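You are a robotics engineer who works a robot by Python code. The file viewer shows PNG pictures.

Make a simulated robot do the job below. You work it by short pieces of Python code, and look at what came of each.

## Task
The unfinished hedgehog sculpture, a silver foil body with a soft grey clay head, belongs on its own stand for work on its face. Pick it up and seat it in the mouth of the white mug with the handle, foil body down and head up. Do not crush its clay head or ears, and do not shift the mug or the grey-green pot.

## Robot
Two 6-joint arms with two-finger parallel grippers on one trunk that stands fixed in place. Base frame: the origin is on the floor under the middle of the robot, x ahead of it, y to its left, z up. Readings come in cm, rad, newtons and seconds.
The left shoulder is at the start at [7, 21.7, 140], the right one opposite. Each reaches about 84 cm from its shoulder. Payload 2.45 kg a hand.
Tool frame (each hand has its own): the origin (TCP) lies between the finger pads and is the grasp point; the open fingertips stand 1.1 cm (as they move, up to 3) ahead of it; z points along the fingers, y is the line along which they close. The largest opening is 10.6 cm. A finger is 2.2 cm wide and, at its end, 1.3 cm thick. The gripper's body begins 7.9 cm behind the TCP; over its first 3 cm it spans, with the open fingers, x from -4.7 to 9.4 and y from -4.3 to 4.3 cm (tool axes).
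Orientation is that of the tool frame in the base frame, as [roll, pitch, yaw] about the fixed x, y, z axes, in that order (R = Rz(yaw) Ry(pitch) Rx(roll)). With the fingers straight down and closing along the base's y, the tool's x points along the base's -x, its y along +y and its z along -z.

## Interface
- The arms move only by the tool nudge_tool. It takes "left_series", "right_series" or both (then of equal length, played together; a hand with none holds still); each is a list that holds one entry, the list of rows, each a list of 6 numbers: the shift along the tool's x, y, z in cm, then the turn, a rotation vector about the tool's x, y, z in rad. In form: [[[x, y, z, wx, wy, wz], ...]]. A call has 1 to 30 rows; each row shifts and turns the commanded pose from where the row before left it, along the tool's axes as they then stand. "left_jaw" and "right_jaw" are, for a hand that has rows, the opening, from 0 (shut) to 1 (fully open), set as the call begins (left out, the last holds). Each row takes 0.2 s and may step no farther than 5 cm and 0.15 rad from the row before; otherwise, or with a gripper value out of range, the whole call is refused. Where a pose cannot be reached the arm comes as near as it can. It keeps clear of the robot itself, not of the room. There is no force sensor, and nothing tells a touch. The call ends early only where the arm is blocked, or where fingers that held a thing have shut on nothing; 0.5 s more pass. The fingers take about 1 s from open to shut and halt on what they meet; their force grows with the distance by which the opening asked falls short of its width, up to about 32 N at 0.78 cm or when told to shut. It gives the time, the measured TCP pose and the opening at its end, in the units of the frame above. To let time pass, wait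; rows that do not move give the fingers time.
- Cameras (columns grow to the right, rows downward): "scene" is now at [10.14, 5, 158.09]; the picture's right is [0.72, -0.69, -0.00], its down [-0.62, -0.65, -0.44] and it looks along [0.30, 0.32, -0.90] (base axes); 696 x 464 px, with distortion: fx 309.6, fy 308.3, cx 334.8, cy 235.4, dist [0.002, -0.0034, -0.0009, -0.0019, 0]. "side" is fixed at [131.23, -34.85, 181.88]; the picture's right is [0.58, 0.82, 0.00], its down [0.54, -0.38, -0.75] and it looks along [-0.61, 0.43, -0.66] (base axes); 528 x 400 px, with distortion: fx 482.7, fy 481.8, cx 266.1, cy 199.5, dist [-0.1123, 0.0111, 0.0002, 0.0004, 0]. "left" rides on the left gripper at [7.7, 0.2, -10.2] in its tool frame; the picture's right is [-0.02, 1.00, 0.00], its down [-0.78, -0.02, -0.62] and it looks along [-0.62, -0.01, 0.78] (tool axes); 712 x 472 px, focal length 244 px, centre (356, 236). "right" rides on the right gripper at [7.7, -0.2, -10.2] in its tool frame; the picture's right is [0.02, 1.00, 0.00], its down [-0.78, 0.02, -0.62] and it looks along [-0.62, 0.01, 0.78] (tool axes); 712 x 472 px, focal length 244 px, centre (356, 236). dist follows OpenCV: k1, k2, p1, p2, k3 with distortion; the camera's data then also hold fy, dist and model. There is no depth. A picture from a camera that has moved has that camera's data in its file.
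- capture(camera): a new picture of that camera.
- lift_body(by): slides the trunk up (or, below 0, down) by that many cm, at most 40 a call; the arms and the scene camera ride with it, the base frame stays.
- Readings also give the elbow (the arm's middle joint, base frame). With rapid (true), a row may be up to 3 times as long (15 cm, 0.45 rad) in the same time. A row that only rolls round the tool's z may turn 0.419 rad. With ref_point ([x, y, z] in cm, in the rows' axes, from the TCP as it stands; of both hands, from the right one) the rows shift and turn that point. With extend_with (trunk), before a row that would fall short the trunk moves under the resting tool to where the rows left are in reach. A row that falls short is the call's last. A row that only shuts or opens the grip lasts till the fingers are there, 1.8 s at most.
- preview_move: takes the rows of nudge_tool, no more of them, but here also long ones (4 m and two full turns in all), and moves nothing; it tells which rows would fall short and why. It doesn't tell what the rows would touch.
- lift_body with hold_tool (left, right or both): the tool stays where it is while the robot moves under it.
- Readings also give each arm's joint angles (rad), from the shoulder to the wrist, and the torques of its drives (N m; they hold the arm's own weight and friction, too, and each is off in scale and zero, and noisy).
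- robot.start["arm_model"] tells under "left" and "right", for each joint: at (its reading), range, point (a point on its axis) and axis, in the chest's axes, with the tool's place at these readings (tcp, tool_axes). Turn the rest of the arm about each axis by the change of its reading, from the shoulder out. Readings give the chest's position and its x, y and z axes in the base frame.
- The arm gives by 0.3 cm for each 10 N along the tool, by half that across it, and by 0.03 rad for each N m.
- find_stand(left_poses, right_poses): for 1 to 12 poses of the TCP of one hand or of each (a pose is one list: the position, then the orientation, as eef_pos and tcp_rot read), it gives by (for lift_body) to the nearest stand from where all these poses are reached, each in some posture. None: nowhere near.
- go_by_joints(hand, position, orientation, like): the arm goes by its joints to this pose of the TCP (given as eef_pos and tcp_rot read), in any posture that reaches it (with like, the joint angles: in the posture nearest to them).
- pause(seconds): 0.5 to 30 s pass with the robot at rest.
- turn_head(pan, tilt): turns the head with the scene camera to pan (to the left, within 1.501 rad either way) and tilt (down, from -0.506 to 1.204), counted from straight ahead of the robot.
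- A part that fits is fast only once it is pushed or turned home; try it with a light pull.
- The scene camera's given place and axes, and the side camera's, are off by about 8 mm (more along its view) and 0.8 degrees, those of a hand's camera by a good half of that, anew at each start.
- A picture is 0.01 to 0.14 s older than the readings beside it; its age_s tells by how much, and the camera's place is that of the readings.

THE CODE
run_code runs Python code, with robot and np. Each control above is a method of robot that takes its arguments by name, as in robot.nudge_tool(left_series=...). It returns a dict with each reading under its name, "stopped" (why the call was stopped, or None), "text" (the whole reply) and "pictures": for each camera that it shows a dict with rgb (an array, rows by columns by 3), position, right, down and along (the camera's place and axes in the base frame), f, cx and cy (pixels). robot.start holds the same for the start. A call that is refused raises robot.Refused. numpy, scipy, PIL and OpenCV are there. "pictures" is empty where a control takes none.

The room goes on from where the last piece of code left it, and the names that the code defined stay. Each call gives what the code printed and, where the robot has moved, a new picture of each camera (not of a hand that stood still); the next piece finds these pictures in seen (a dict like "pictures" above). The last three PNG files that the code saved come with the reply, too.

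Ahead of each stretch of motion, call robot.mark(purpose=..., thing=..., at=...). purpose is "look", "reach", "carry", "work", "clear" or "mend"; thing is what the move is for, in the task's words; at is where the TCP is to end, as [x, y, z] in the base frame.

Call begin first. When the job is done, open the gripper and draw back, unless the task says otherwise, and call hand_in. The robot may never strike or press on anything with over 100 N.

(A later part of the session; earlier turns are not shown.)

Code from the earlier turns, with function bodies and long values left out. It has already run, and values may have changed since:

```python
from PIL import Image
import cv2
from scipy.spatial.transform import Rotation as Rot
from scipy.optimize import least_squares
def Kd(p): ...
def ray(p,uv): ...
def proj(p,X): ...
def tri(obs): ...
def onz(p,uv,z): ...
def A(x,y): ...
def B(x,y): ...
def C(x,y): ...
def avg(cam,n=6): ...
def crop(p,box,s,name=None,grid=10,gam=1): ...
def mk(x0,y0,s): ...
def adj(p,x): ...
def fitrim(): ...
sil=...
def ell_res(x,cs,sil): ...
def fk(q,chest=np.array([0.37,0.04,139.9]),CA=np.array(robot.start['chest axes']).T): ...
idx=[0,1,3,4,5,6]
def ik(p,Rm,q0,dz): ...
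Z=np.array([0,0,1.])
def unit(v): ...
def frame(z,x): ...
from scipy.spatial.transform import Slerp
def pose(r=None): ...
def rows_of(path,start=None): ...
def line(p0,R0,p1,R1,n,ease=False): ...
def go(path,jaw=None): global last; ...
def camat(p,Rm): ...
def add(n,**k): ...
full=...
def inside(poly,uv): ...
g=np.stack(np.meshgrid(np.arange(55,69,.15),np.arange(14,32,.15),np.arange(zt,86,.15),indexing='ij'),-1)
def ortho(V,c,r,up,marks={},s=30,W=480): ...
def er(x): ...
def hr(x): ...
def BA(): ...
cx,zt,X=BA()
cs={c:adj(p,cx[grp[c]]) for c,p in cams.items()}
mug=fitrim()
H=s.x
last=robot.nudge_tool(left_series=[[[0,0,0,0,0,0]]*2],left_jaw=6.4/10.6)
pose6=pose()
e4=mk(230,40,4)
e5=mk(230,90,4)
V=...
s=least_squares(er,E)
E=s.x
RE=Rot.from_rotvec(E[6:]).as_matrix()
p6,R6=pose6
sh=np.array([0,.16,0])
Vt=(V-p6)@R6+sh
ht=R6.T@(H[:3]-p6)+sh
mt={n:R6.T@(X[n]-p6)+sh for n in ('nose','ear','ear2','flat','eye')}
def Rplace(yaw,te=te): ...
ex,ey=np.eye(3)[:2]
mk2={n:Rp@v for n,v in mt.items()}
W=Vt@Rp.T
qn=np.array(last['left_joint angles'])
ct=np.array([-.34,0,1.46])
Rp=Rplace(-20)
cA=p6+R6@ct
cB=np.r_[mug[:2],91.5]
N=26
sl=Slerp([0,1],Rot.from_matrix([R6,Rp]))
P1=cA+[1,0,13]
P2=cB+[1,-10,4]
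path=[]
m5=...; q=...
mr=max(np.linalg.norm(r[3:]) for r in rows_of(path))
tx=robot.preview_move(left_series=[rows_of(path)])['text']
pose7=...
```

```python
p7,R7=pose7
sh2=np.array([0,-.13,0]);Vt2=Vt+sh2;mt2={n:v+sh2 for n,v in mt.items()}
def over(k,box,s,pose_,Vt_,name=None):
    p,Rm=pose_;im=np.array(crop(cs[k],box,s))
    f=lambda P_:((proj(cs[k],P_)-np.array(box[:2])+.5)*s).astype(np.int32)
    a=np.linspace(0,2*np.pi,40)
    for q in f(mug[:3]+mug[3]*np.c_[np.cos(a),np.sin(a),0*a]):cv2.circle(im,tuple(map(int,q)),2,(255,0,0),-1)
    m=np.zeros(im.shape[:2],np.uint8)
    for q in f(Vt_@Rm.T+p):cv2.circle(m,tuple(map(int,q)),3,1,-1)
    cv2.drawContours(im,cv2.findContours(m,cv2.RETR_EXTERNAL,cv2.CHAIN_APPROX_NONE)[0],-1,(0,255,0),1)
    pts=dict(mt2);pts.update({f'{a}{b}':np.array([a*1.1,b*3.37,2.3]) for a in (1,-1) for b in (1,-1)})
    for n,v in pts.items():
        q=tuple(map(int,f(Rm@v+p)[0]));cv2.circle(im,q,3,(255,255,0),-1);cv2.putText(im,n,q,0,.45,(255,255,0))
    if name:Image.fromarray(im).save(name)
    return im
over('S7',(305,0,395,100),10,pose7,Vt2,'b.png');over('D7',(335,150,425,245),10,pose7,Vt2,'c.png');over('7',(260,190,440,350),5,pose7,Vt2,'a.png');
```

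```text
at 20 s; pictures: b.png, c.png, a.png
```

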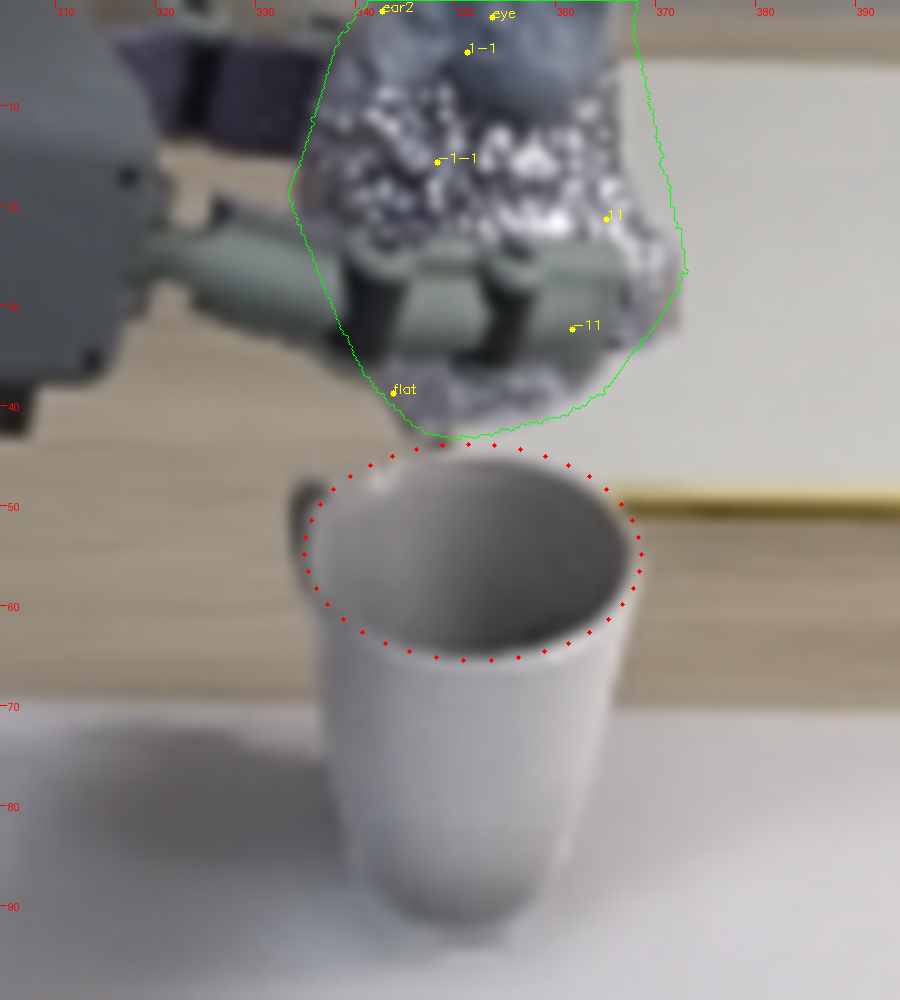

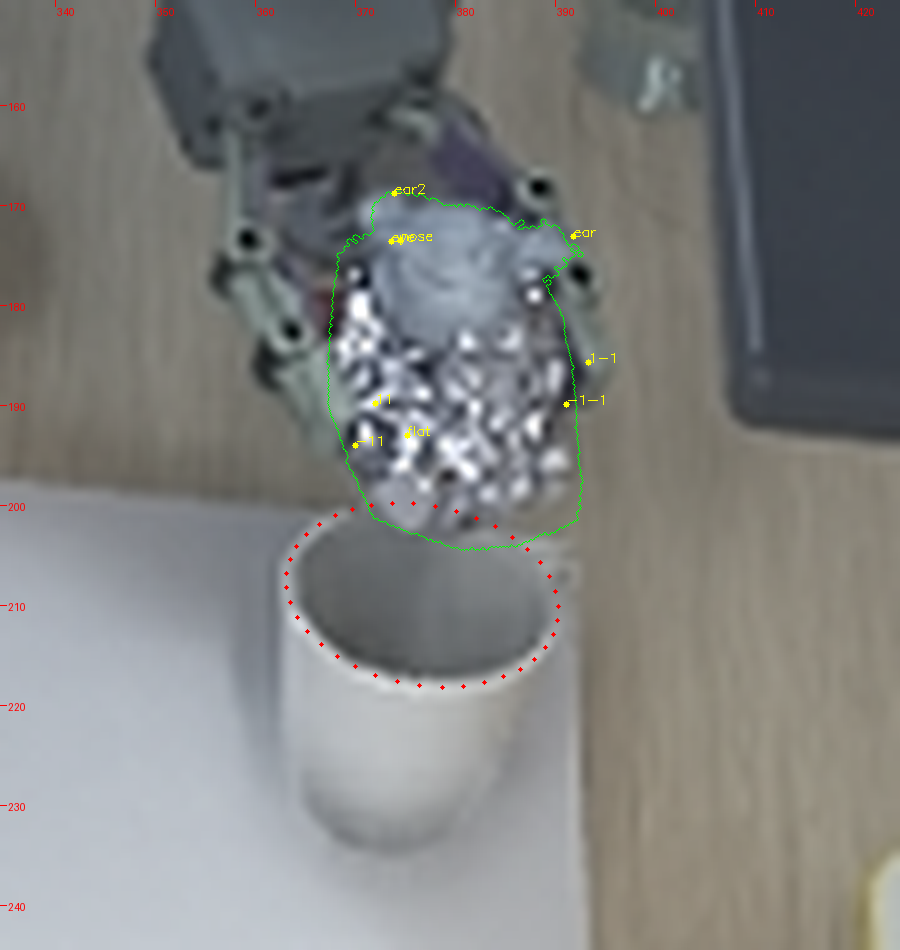

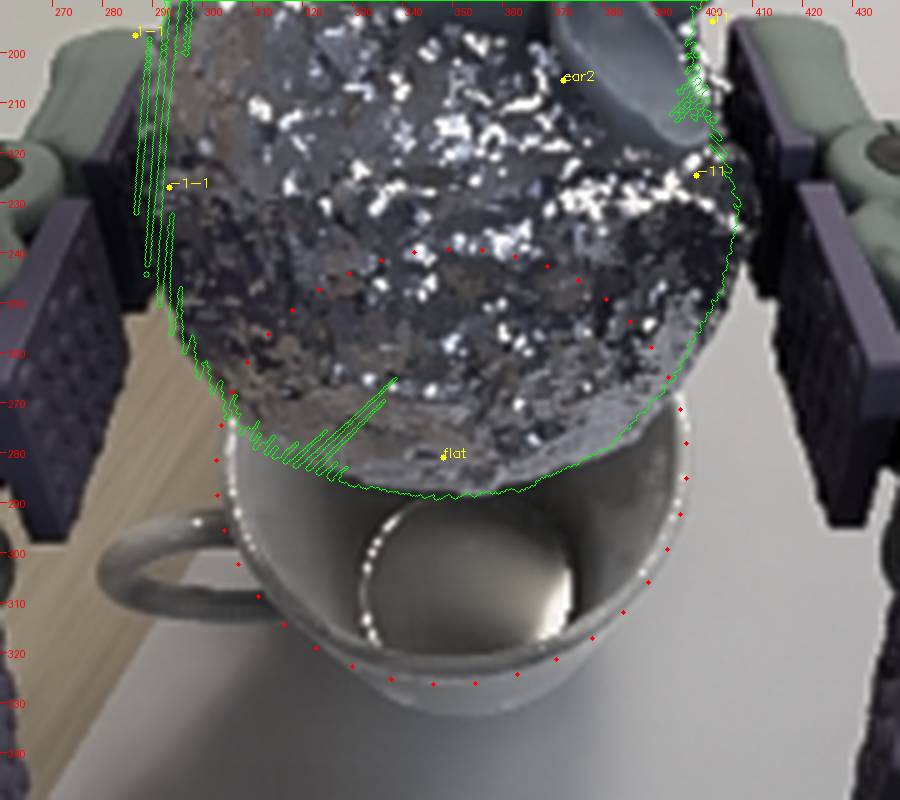

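```python
s7=lambda x,y:np.array(mk(305,0,10)(x,y))-[.3,.9]
d7=lambda x,y:np.array(mk(335,150,10)(x,y))+[.9,0]
foot,e=tri([(cs['S7'],s7(668,295)),(cs['D7'],d7(405,500))]);ft=R7.T@(foot-p7);print('foot',foot,e,ft,Rplace(0)@(ft-ct),'on table',p6+R6@(ft-sh-sh2))
ftab=p6+R6@(ft-sh-sh2)
print('in L1',(proj(cs['1'],ftab)[0]-[101,73])*8,'S',(proj(cs['S'],ftab)[0]-[390,180])*15)
f7={'S7':[s7(*q) for q in [(350,-300),(352,30),(330,75),(305,125),(297,190),(305,230),(335,310),(382,378),(400,425),(430,450),(455,428),(520,415),(570,395),(615,355),(650,348),(680,328),(680,260),(665,230),(635,200),(622,140),(620,60),(615,0),(700,-300)]],
'D7':[d7(*q) for q in [(360,190),(400,188),(480,200),(560,225),(575,255),(550,285),(560,330),(572,390),(565,430),(572,470),(555,495),(510,512),(470,530),(440,528),(405,532),(378,510),(370,480),(345,450),(335,400),(332,350),(342,290),(350,255)]]}
g2=np.stack(np.meshgrid(np.arange(55,69,.15),np.arange(14,32,.15),np.arange(zt-.1,86,.15),indexing='ij'),-1).reshape(-1,3)
V=g2
for k in full: V=V[inside(full[k],proj(cs[k],V))]
Vt3=(V-p6)@R6+sh+sh2
for k in f7: Vt3=Vt3[inside(f7[k],proj(cs[k],Vt3@R7.T+p7))]
print(len(Vt3)*.15**3)
from scipy.spatial import ConvexHull
from scipy.optimize import minimize
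ims=[]
for ted in (17,32):
    Rq=Rplace(0,np.radians(ted));W=Vt3@Rq.T
    mk2={n:Rq@v for n,v in mt2.items()};mk2['foot']=Rq@ft;mk2['tip']=Rq@[-1.1,3.4,2.3];mk2['head']=Rq@ht
    ims.append(np.hstack([ortho(W,Rq@ct,ex,-ey,mk2),ortho(W,Rq@ct,ex,Z,mk2),ortho(W,Rq@ct,ey,Z,mk2)]))
Image.fromarray(np.vstack(ims)).save('a.png')
Pt=np.r_[Vt3[np.linalg.norm(Vt3-ct,axis=1)>3][::3],[ft]]-ct
def seat(W,d,r0=3.78):
    r=np.linalg.norm(W[:,:2]+d,axis=1)
    floor=np.where(r>r0,0,(r-r0)/.12)
    return (floor-W[:,2]).max()
for ted in (10,17,25,32,40,48):
  for roll in (-10,0,10):
    Rq=Rot.from_rotvec([np.radians(roll),0,0]).as_matrix()@Rplace(0,np.radians(ted));W=Pt@Rq.T
    W=W[np.linalg.norm(W[:,:2],axis=1)>2]
    best=min((seat(W,np.array([a,b])),a,b) for a in np.arange(-1.2,1.21,.1) for b in np.arange(-.8,.81,.1))
    print(ted,roll,np.round(best,2),'head tilt',round(np.degrees(np.arccos(unit(Rq@(ht-ct-[0,.3,0]))[2]))))
```

```text
foot [65.165 49.994 90.435] [0.008 0.008] [-0.393  2.742  4.784] [ 3.164 -2.742 -1.022] on table [58.612 24.943 75.76 ]
in L1 [740.724 302.858] S [189.852 455.929]
272.129625
10 -10 [ 1.43 -0.3   0.1 ] head tilt 7
10 0 [ 1.5 -0.3  0.1] head tilt 14
10 10 [ 1.63 -0.4  -0.  ] head tilt 24
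17 -10 [ 1.48 -0.4   0.1 ] head tilt 3
17 0 [ 1.61 -0.5   0.1 ] head tilt 13
17 10 [ 1.71 -0.5   0.1 ] head tilt 23
25 -10 [ 1.59 -0.5   0.3 ] head tilt 9
25 0 [ 1.74 -0.5   0.4 ] head tilt 16
25 10 [ 1.63 -0.4   0.1 ] head tilt 25
32 -10 [ 1.51 -0.4   0.2 ] head tilt 16
32 0 [ 1.53 -0.3   0.1 ] head tilt 21
32 10 [ 1.56 -0.4  -0.  ] head tilt 28
40 -10 [ 1.47 -0.2   0.3 ] head tilt 24
40 0 [ 1.52 -0.2   0.1 ] head tilt 27
40 10 [ 1.43 -0.2  -0.2 ] head tilt 33
48 -10 [1.44 0.   0.3 ] head tilt 32
48 0 [1.38 0.   0.1 ] head tilt 34
48 10 [ 1.5  0.1 -0.4] head tilt 39
at 20 s; pictures: a.png
```

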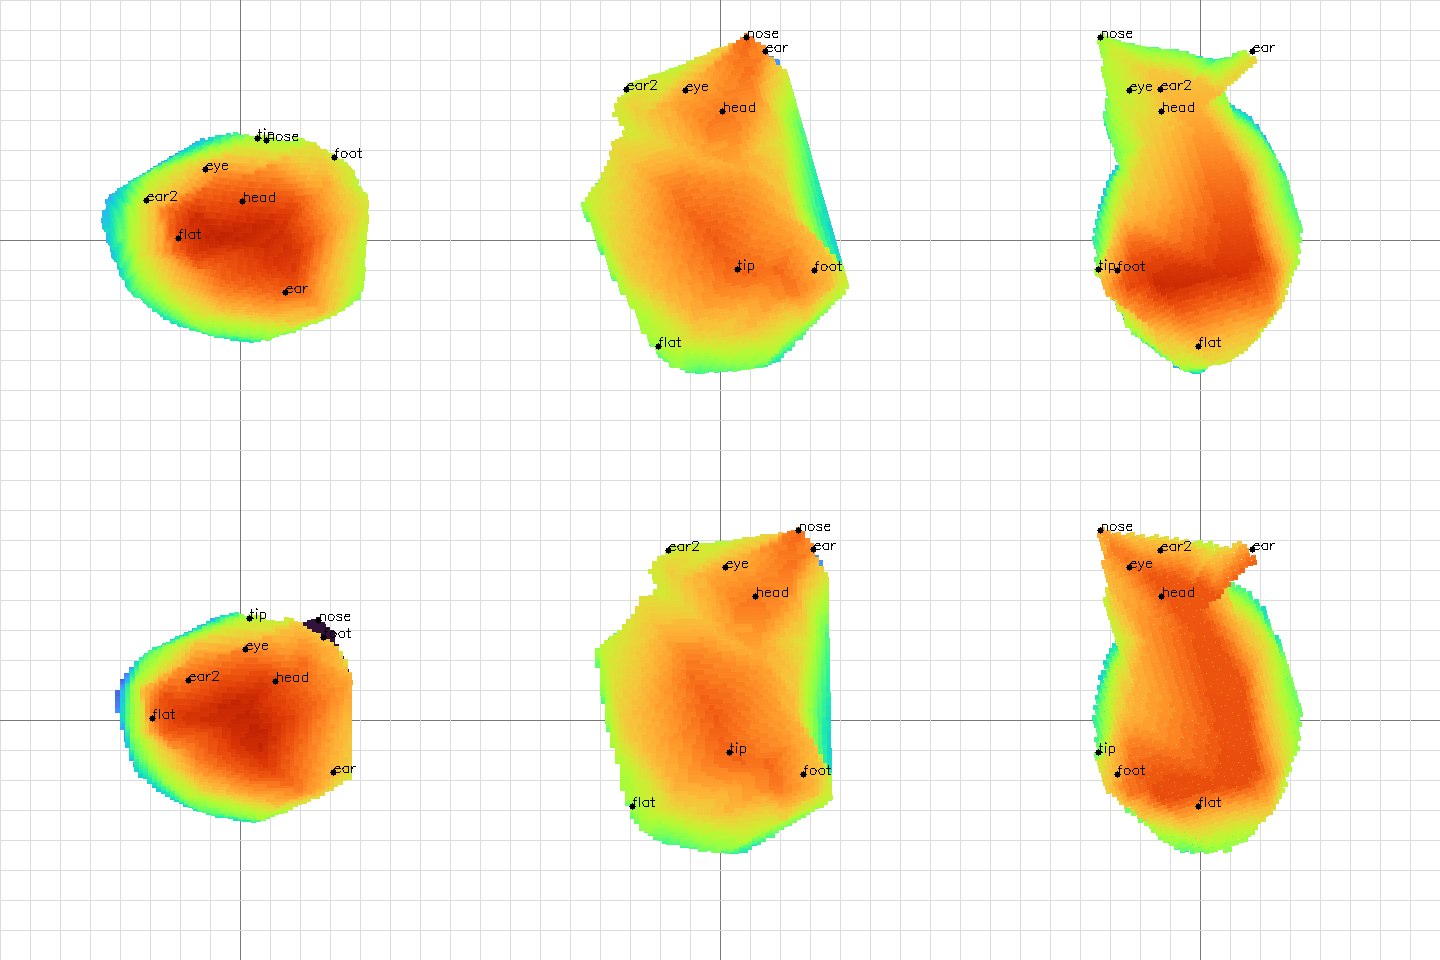

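```python
Rq=Rplace(-20,np.radians(30));hh=unit([Rq[0,2],Rq[1,2],0]);ll=np.cross(Z,hh)
cm=np.r_[mug[:2],0]-.05*ll+.05*hh
cxy=cm-.3*hh+.15*ll
pA=cxy+86.1*Z-Rq@ct
pa,Ra=pose();sl=Slerp([0,1],Rot.from_matrix([Ra,Rq]));ca=pa+Ra@ct
path=[]
for t in np.arange(1,10)/9:
    r=min(1,t/.65);r=3*r*r-2*r**3;s_t=.5*t+.5*(3*t*t-2*t**3)
    c=ca+(cxy-ca)*r;c[2]=ca[2]+(86.1-ca[2])*s_t;Rm=sl(r).as_matrix();path.append((c-Rm@ct,Rm))
tx=robot.preview_move(left_series=[rows_of(path)])['text'];print(tx,pA)
def look(k):
    cs[k]=adj(avg('left',3),cx[2]);cs['S'+k]=adj(avg('scene',5),cx[0]);cs['D'+k]=adj(avg('side',5),cx[1])
    crop(cs[k],(230,80,470,320),4,'a.png');crop(cs['S'+k],(305,0,395,100),10,'b.png');crop(cs['D'+k],(335,150,425,245),10,'c.png')
if 'every row' in tx:
    go(path);pose8=pose();print(last['left_joint torques'],pose8[0]+pose8[1]@ct);look('8')
```

```text
every row is in reach [62.098 54.173 87.124]
stopped None [62.03, 54.08, 87.11] [3.141, -1.051, -0.349] w 6.74 q [0.312, 0.965, 0.0, 1.096, 1.751, -0.887, 2.094] chest [0.38, 0.15, 114.37]
[12.79, 13.2, 0.42, 5.11, 0.98, 0.7, -0.05] [63.062 53.704 86.09 ]
at 22 s; pictures: scene, left, side, a.png, b.png, c.png
```

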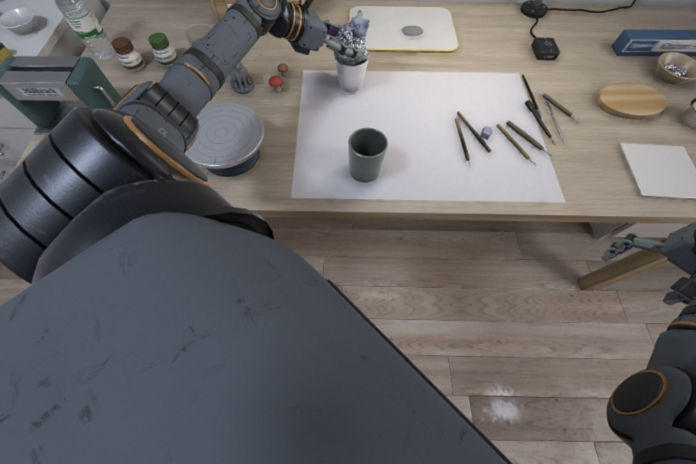

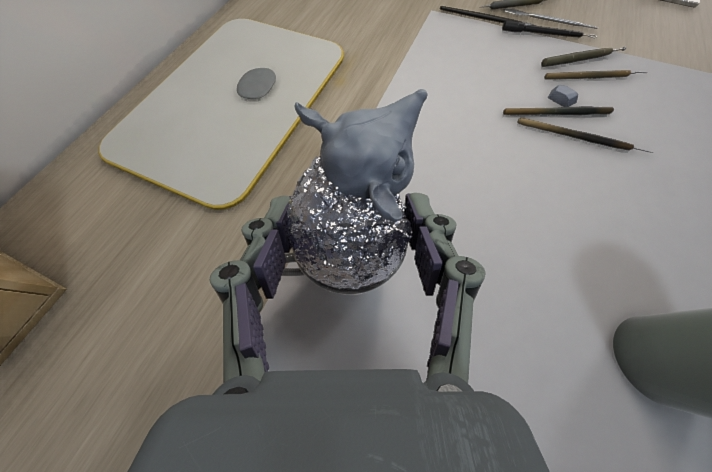

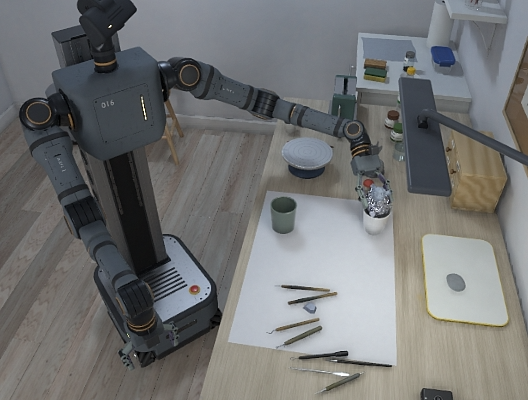

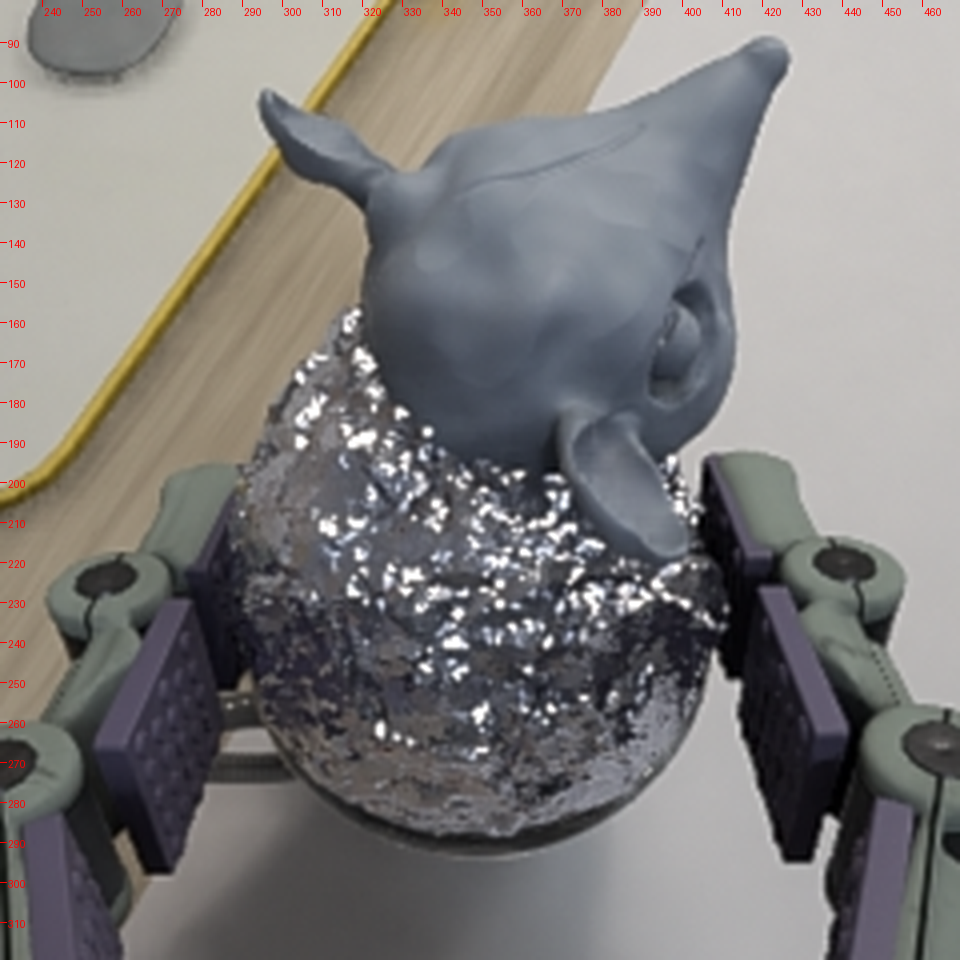

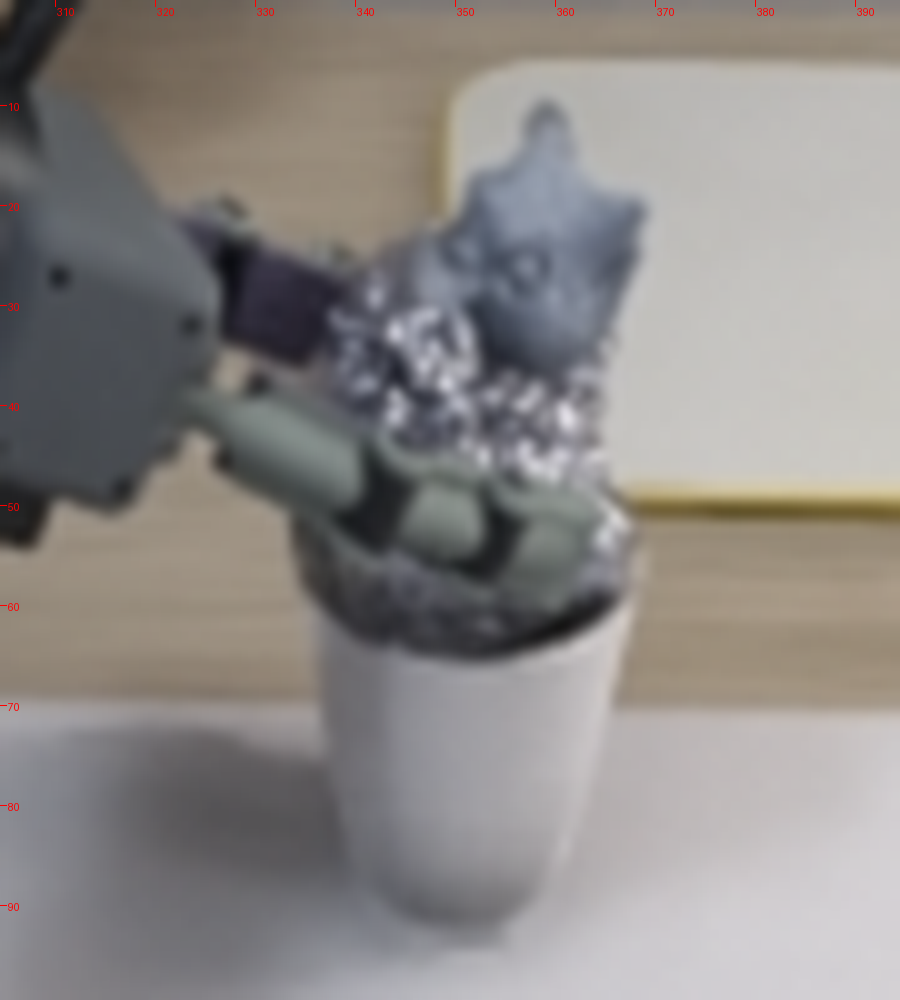

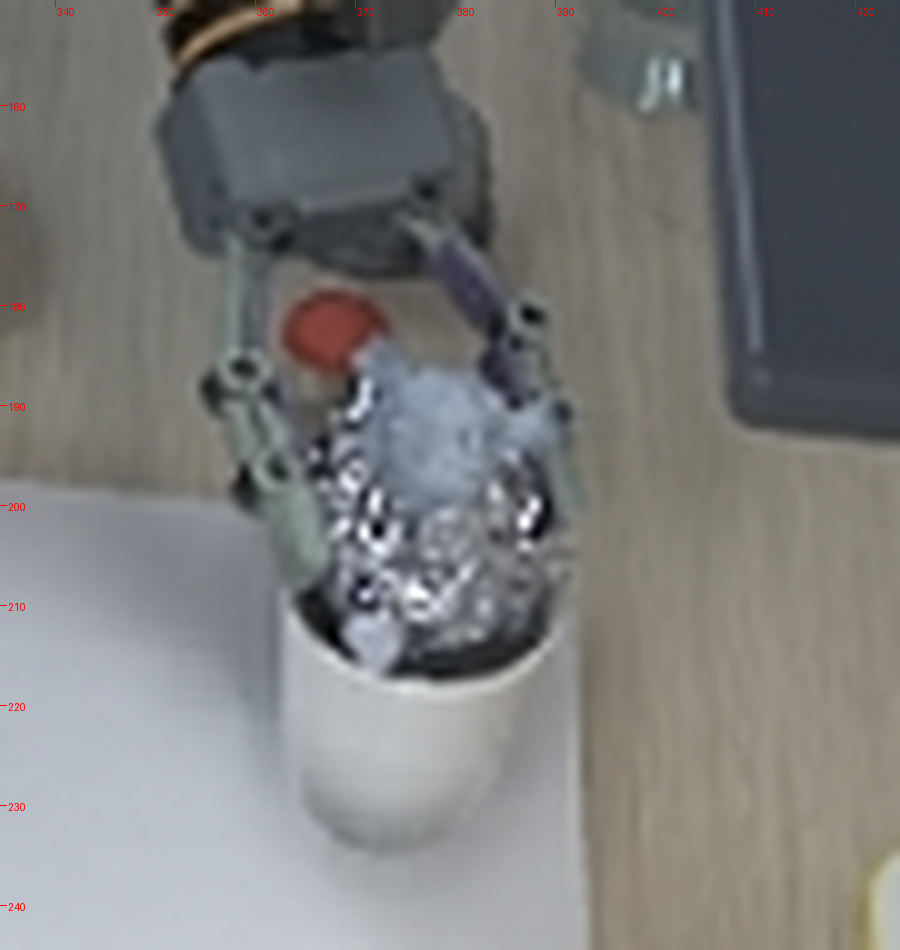

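```python
pa,Ra=pose()
go(line(pa,Ra,pa-1.1*Z+.05*ll,Ra,4,True));pose9=pose();print(last['left_joint torques'],pose9[0]+pose9[1]@ct);look('9')
```

```text
stopped None [62.07, 54.28, 86.3] [-3.139, -1.052, -0.352] w 6.74 q [0.319, 0.948, 0.0, 1.066, 1.751, -0.887, 2.063] chest [0.26, 0.17, 114.46]
[10.83, 11.51, 0.3, 4.48, 0.64, 0.09, -0.04] [63.103 53.905 85.281]
at 23 s; pictures: scene, left, side, a.png, b.png, c.png
```

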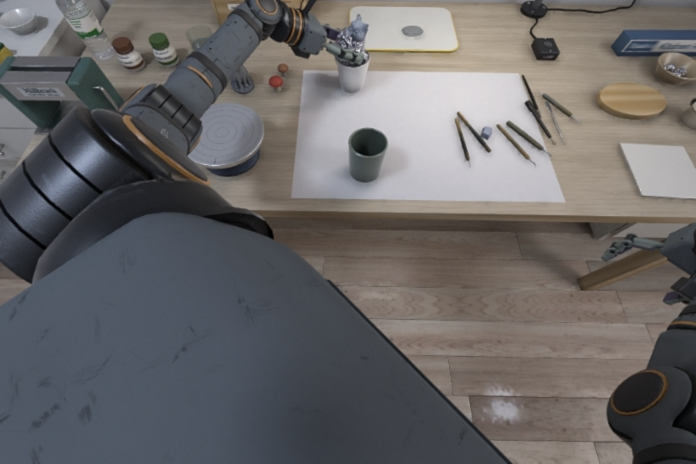

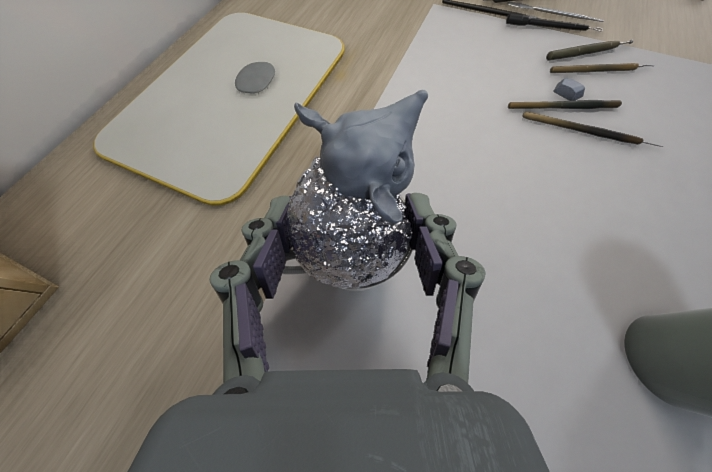

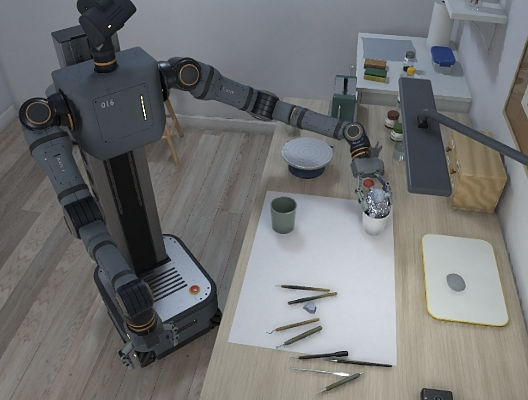

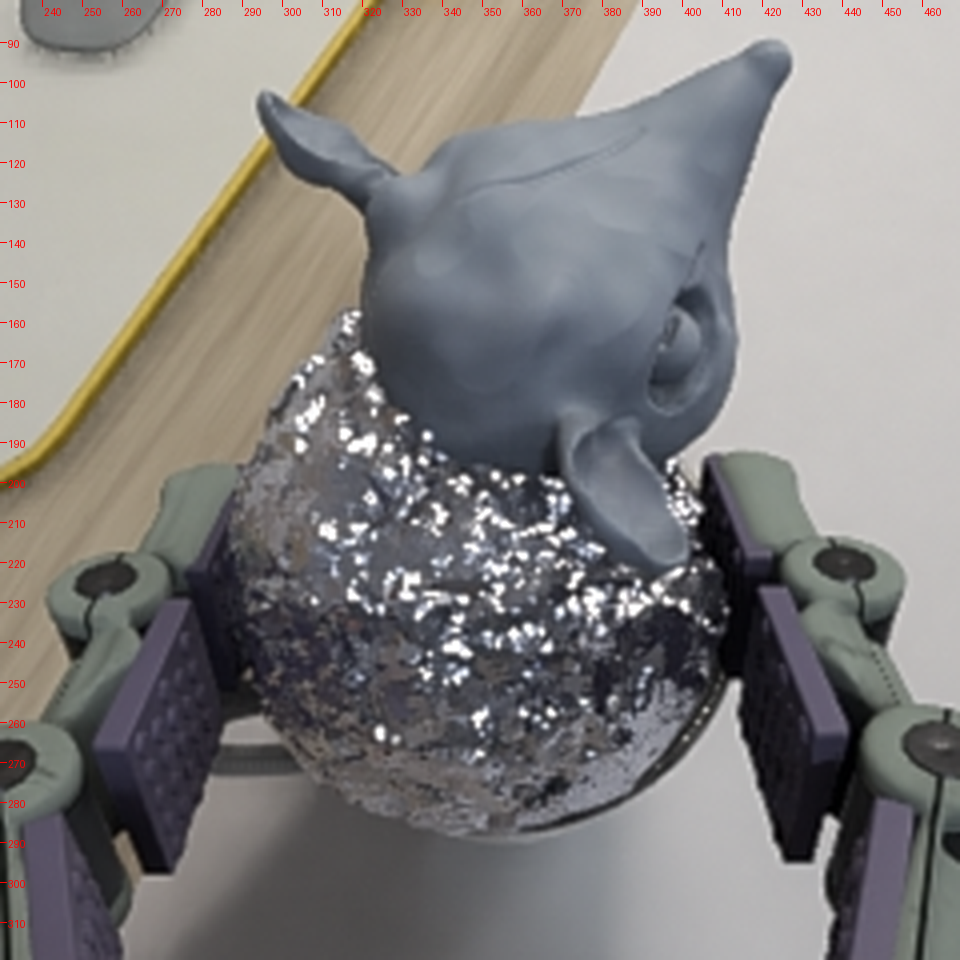

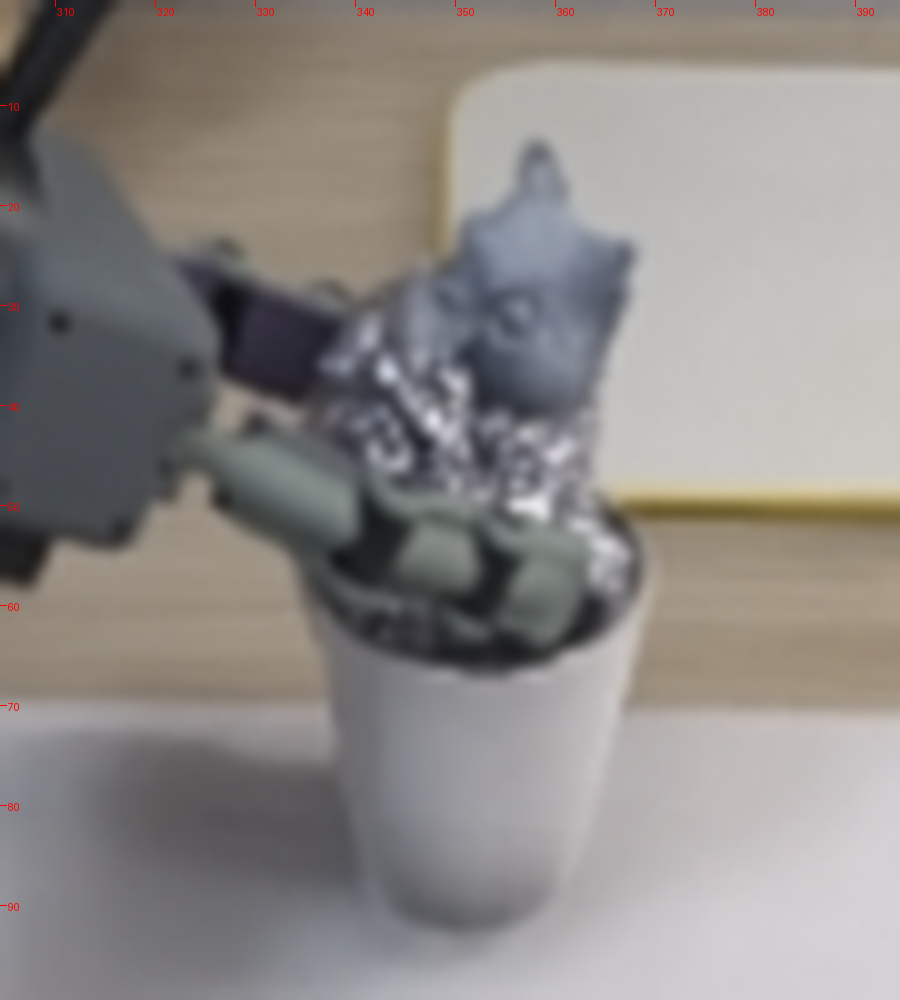

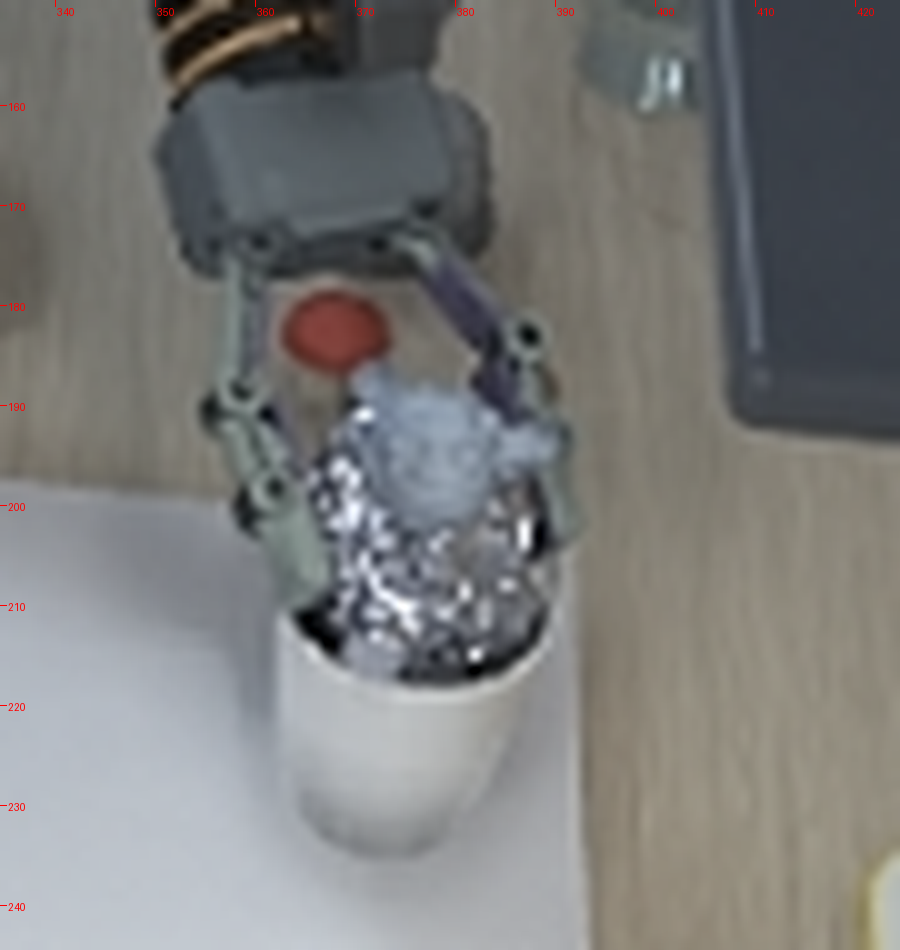

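```python
pr=pose9[0]-11*pose9[1][:,2]+2*Z
robot.mark(purpose='clear',thing='hedgehog sculpture',at=[float(v) for v in pr])
last=robot.nudge_tool(left_series=[[[0,0,0,0,0,0]]*2],left_jaw=7.8/10.6);print(last['left_eef_pos'],last['left_gripper_width'],last['left_joint torques'],last['stopped']);look('a')
```

```text
[61.95, 54.15, 86.1] 7.75 [13.5, 13.71, 0.24, 5.18, 0.92, 0.5, 0.02] None
at 24 s; pictures: scene, left, side, a.png, b.png, c.png
```

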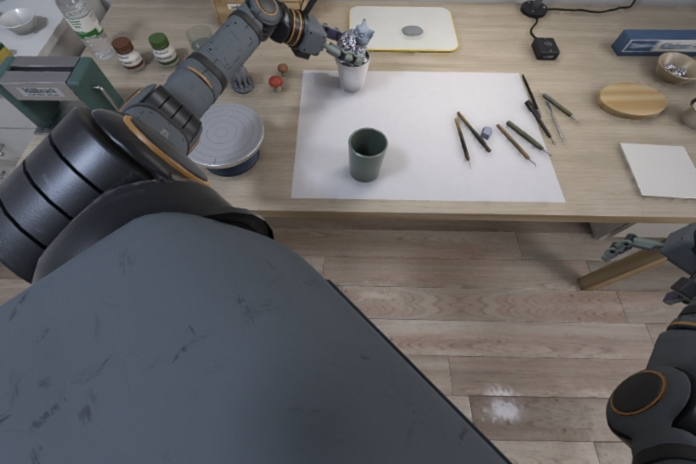

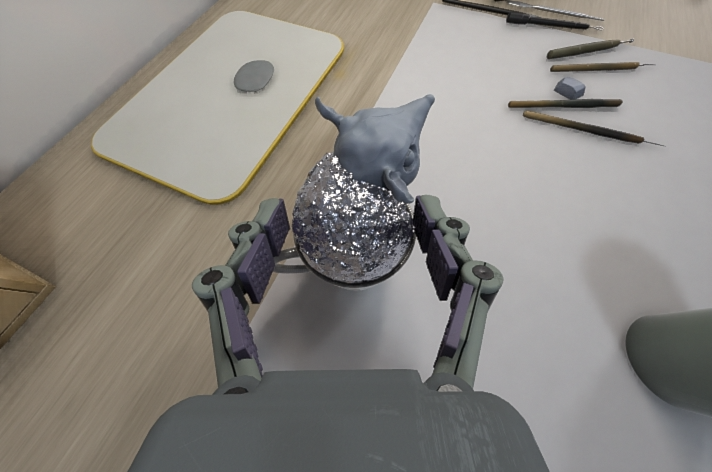

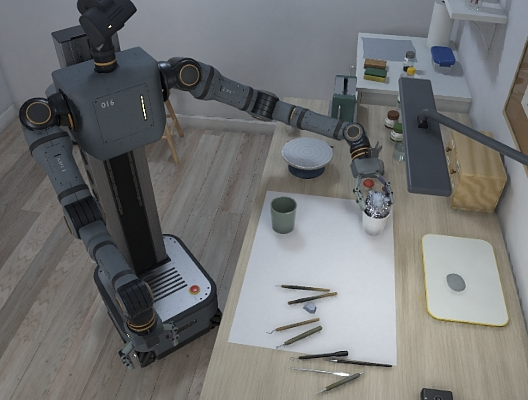

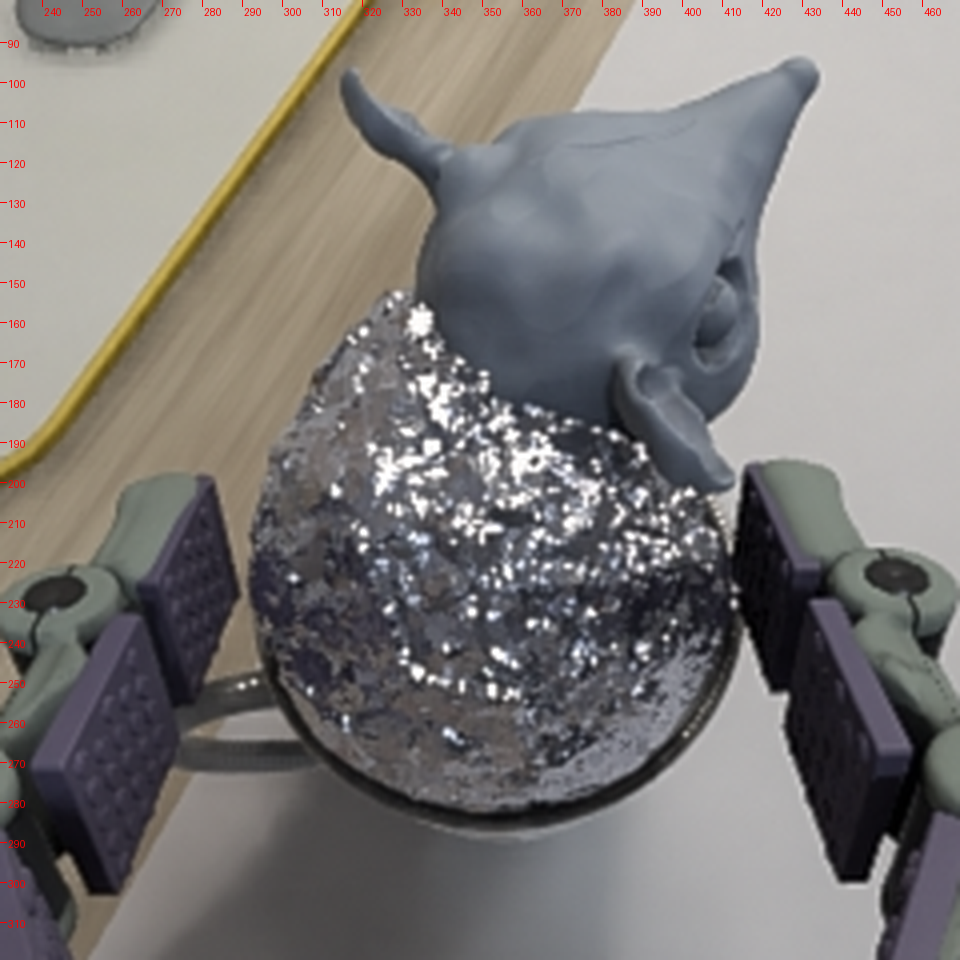

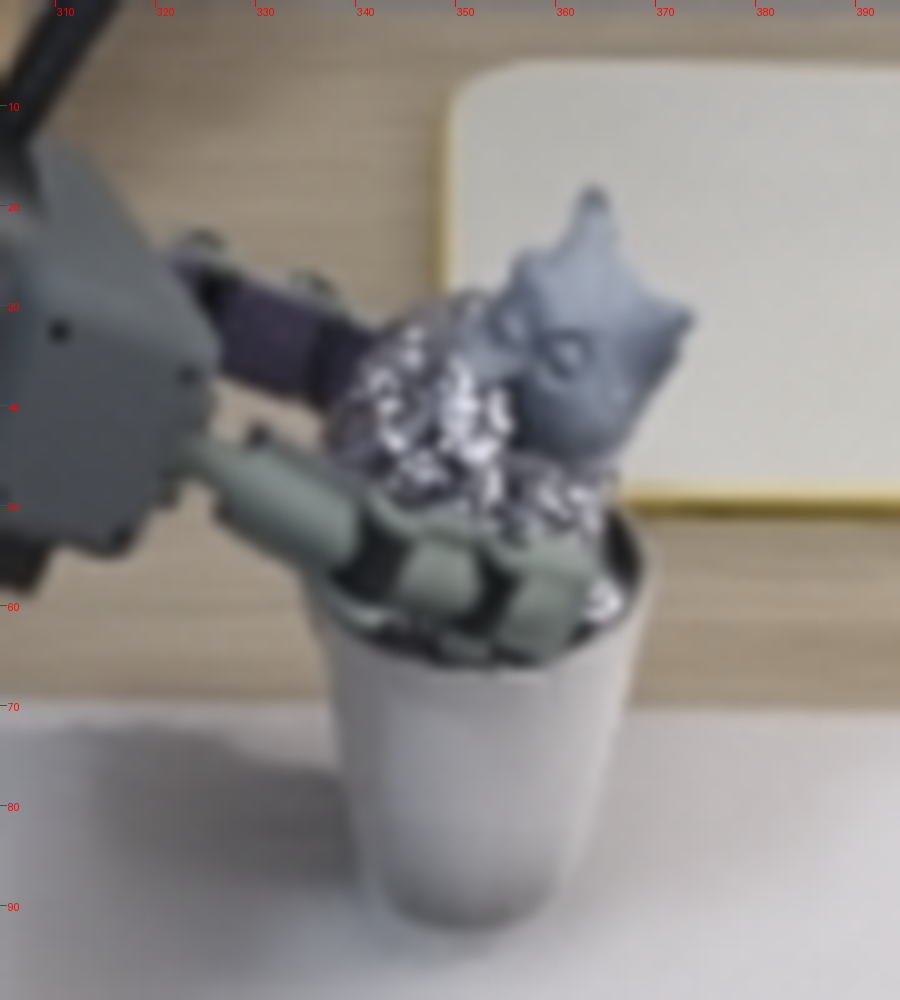

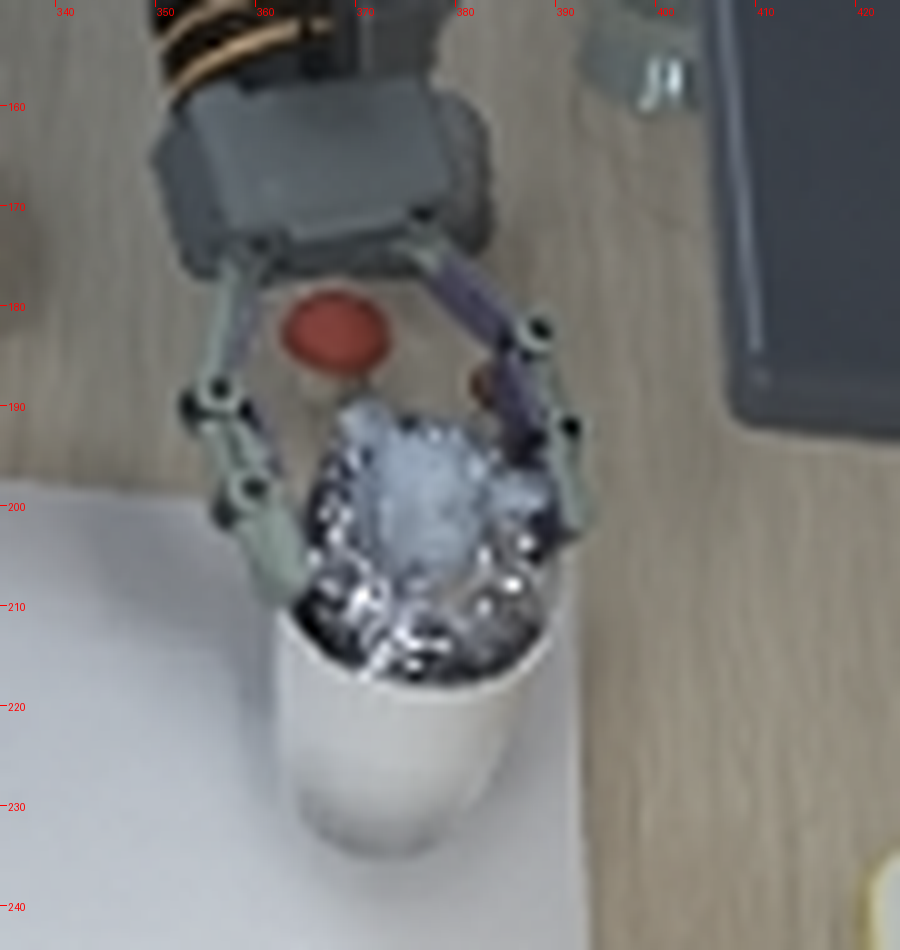

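```python
ha=mk(230,80,4);sa=mk(305,0,10)
lm8={'nose':((768,58),(637,210)),'ear':((267,96),(546,108)),'eye':((678,335),(528,268)),'ear2':((668,548),(430,288))}
lma={'nose':((800,77),(684,318)),'ear':((350,75),(593,193)),'eye':((718,312),(566,353)),'ear2':((722,482),(482,360))}
def lms(k,lm):
    out=[]
    for n,(a,b) in lm.items():
        x,e=tri([(cs[k],ha(*a)),(cs['S'+k],np.array(sa(*b))-[.3,.9])]);print(k,n,x,e);out.append(x)
    return np.array(out)
A8=lms('8',lm8);Aa=lms('a',lma)
print({n:pose8[0]+pose8[1]@v for n,v in mt2.items()})
def state(Aa):
    dR,rs=Rot.align_vectors(Aa-Aa.mean(0),A8-A8.mean(0));print('rot',np.degrees(dR.as_rotvec()),rs)
    T=lambda v:Aa.mean(0)+dR.apply(pose8[0]+pose8[1]@v-A8.mean(0))
    c=T(ct);hd=T(ht-[0,.3,0]);print('centre',c,'head',hd,'tilt',np.degrees(np.arccos(unit(hd-c)[2])),'fore/left',(hd-c)@hh,(hd-c)@ll)
    ax=dR.apply(pose8[1]@R6.T@(-RE[:,1]));print('long axis',ax,np.degrees(np.arccos(ax[2])))
    print('foot',T(ft),'flat',T(mt2['flat']))
    return T,dR
T,dR=state(Aa)
```

```text
8 nose [63.989 50.025 92.697] [0.076 0.076]
8 ear [65.896 54.504 92.252] [0.073 0.073]
8 eye [62.298 51.55  91.489] [0.001 0.001]
8 ear2 [60.281 52.562 91.436] [0.048 0.048]
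a nose [64.739 49.056 90.611] [0.096 0.096]
a ear [66.585 53.558 90.646] [0.092 0.092]
a eye [62.855 50.778 89.824] [0.017 0.017]
a ear2 [60.982 51.653 90.   ] [0.091 0.091]
{'nose': array([64.138, 49.769, 92.49 ]), 'ear': array([66.377, 54.377, 91.895]), 'ear2': array([60.803, 53.121, 91.665]), 'flat': array([60.425, 54.628, 83.08 ]), 'eye': array([62.237, 51.505, 91.191])}
rot [7.997 4.696 0.341] 0.1429776688679237
centre [63.254 53.604 84.688] head [64.22  51.76  88.573] tilt 28.18689909981193 fore/left 1.5386170433756854 -1.4025874720971023
long axis [-0.164  0.144  0.976] 12.582687508721284
foot [64.857 50.339 82.377] flat [60.379 54.906 82.06 ]
at 24 s; pictures: none, as the robot has not moved
```

```python
pa,Ra=pose()
go(line(pa,Ra,pa-.8*Ra[:,2]+.2*Z,Ra,3),jaw=1.0);look('b')
```

```text
stopped None [61.41, 54.53, 86.61] [3.139, -1.052, -0.348] w 10.55 q [0.279, 0.983, 0.0, 1.1, 1.792, -0.874, 2.072] chest [0.31, 0.21, 114.45]
at 25 s; pictures: scene, left, side, a.png, b.png, c.png
```

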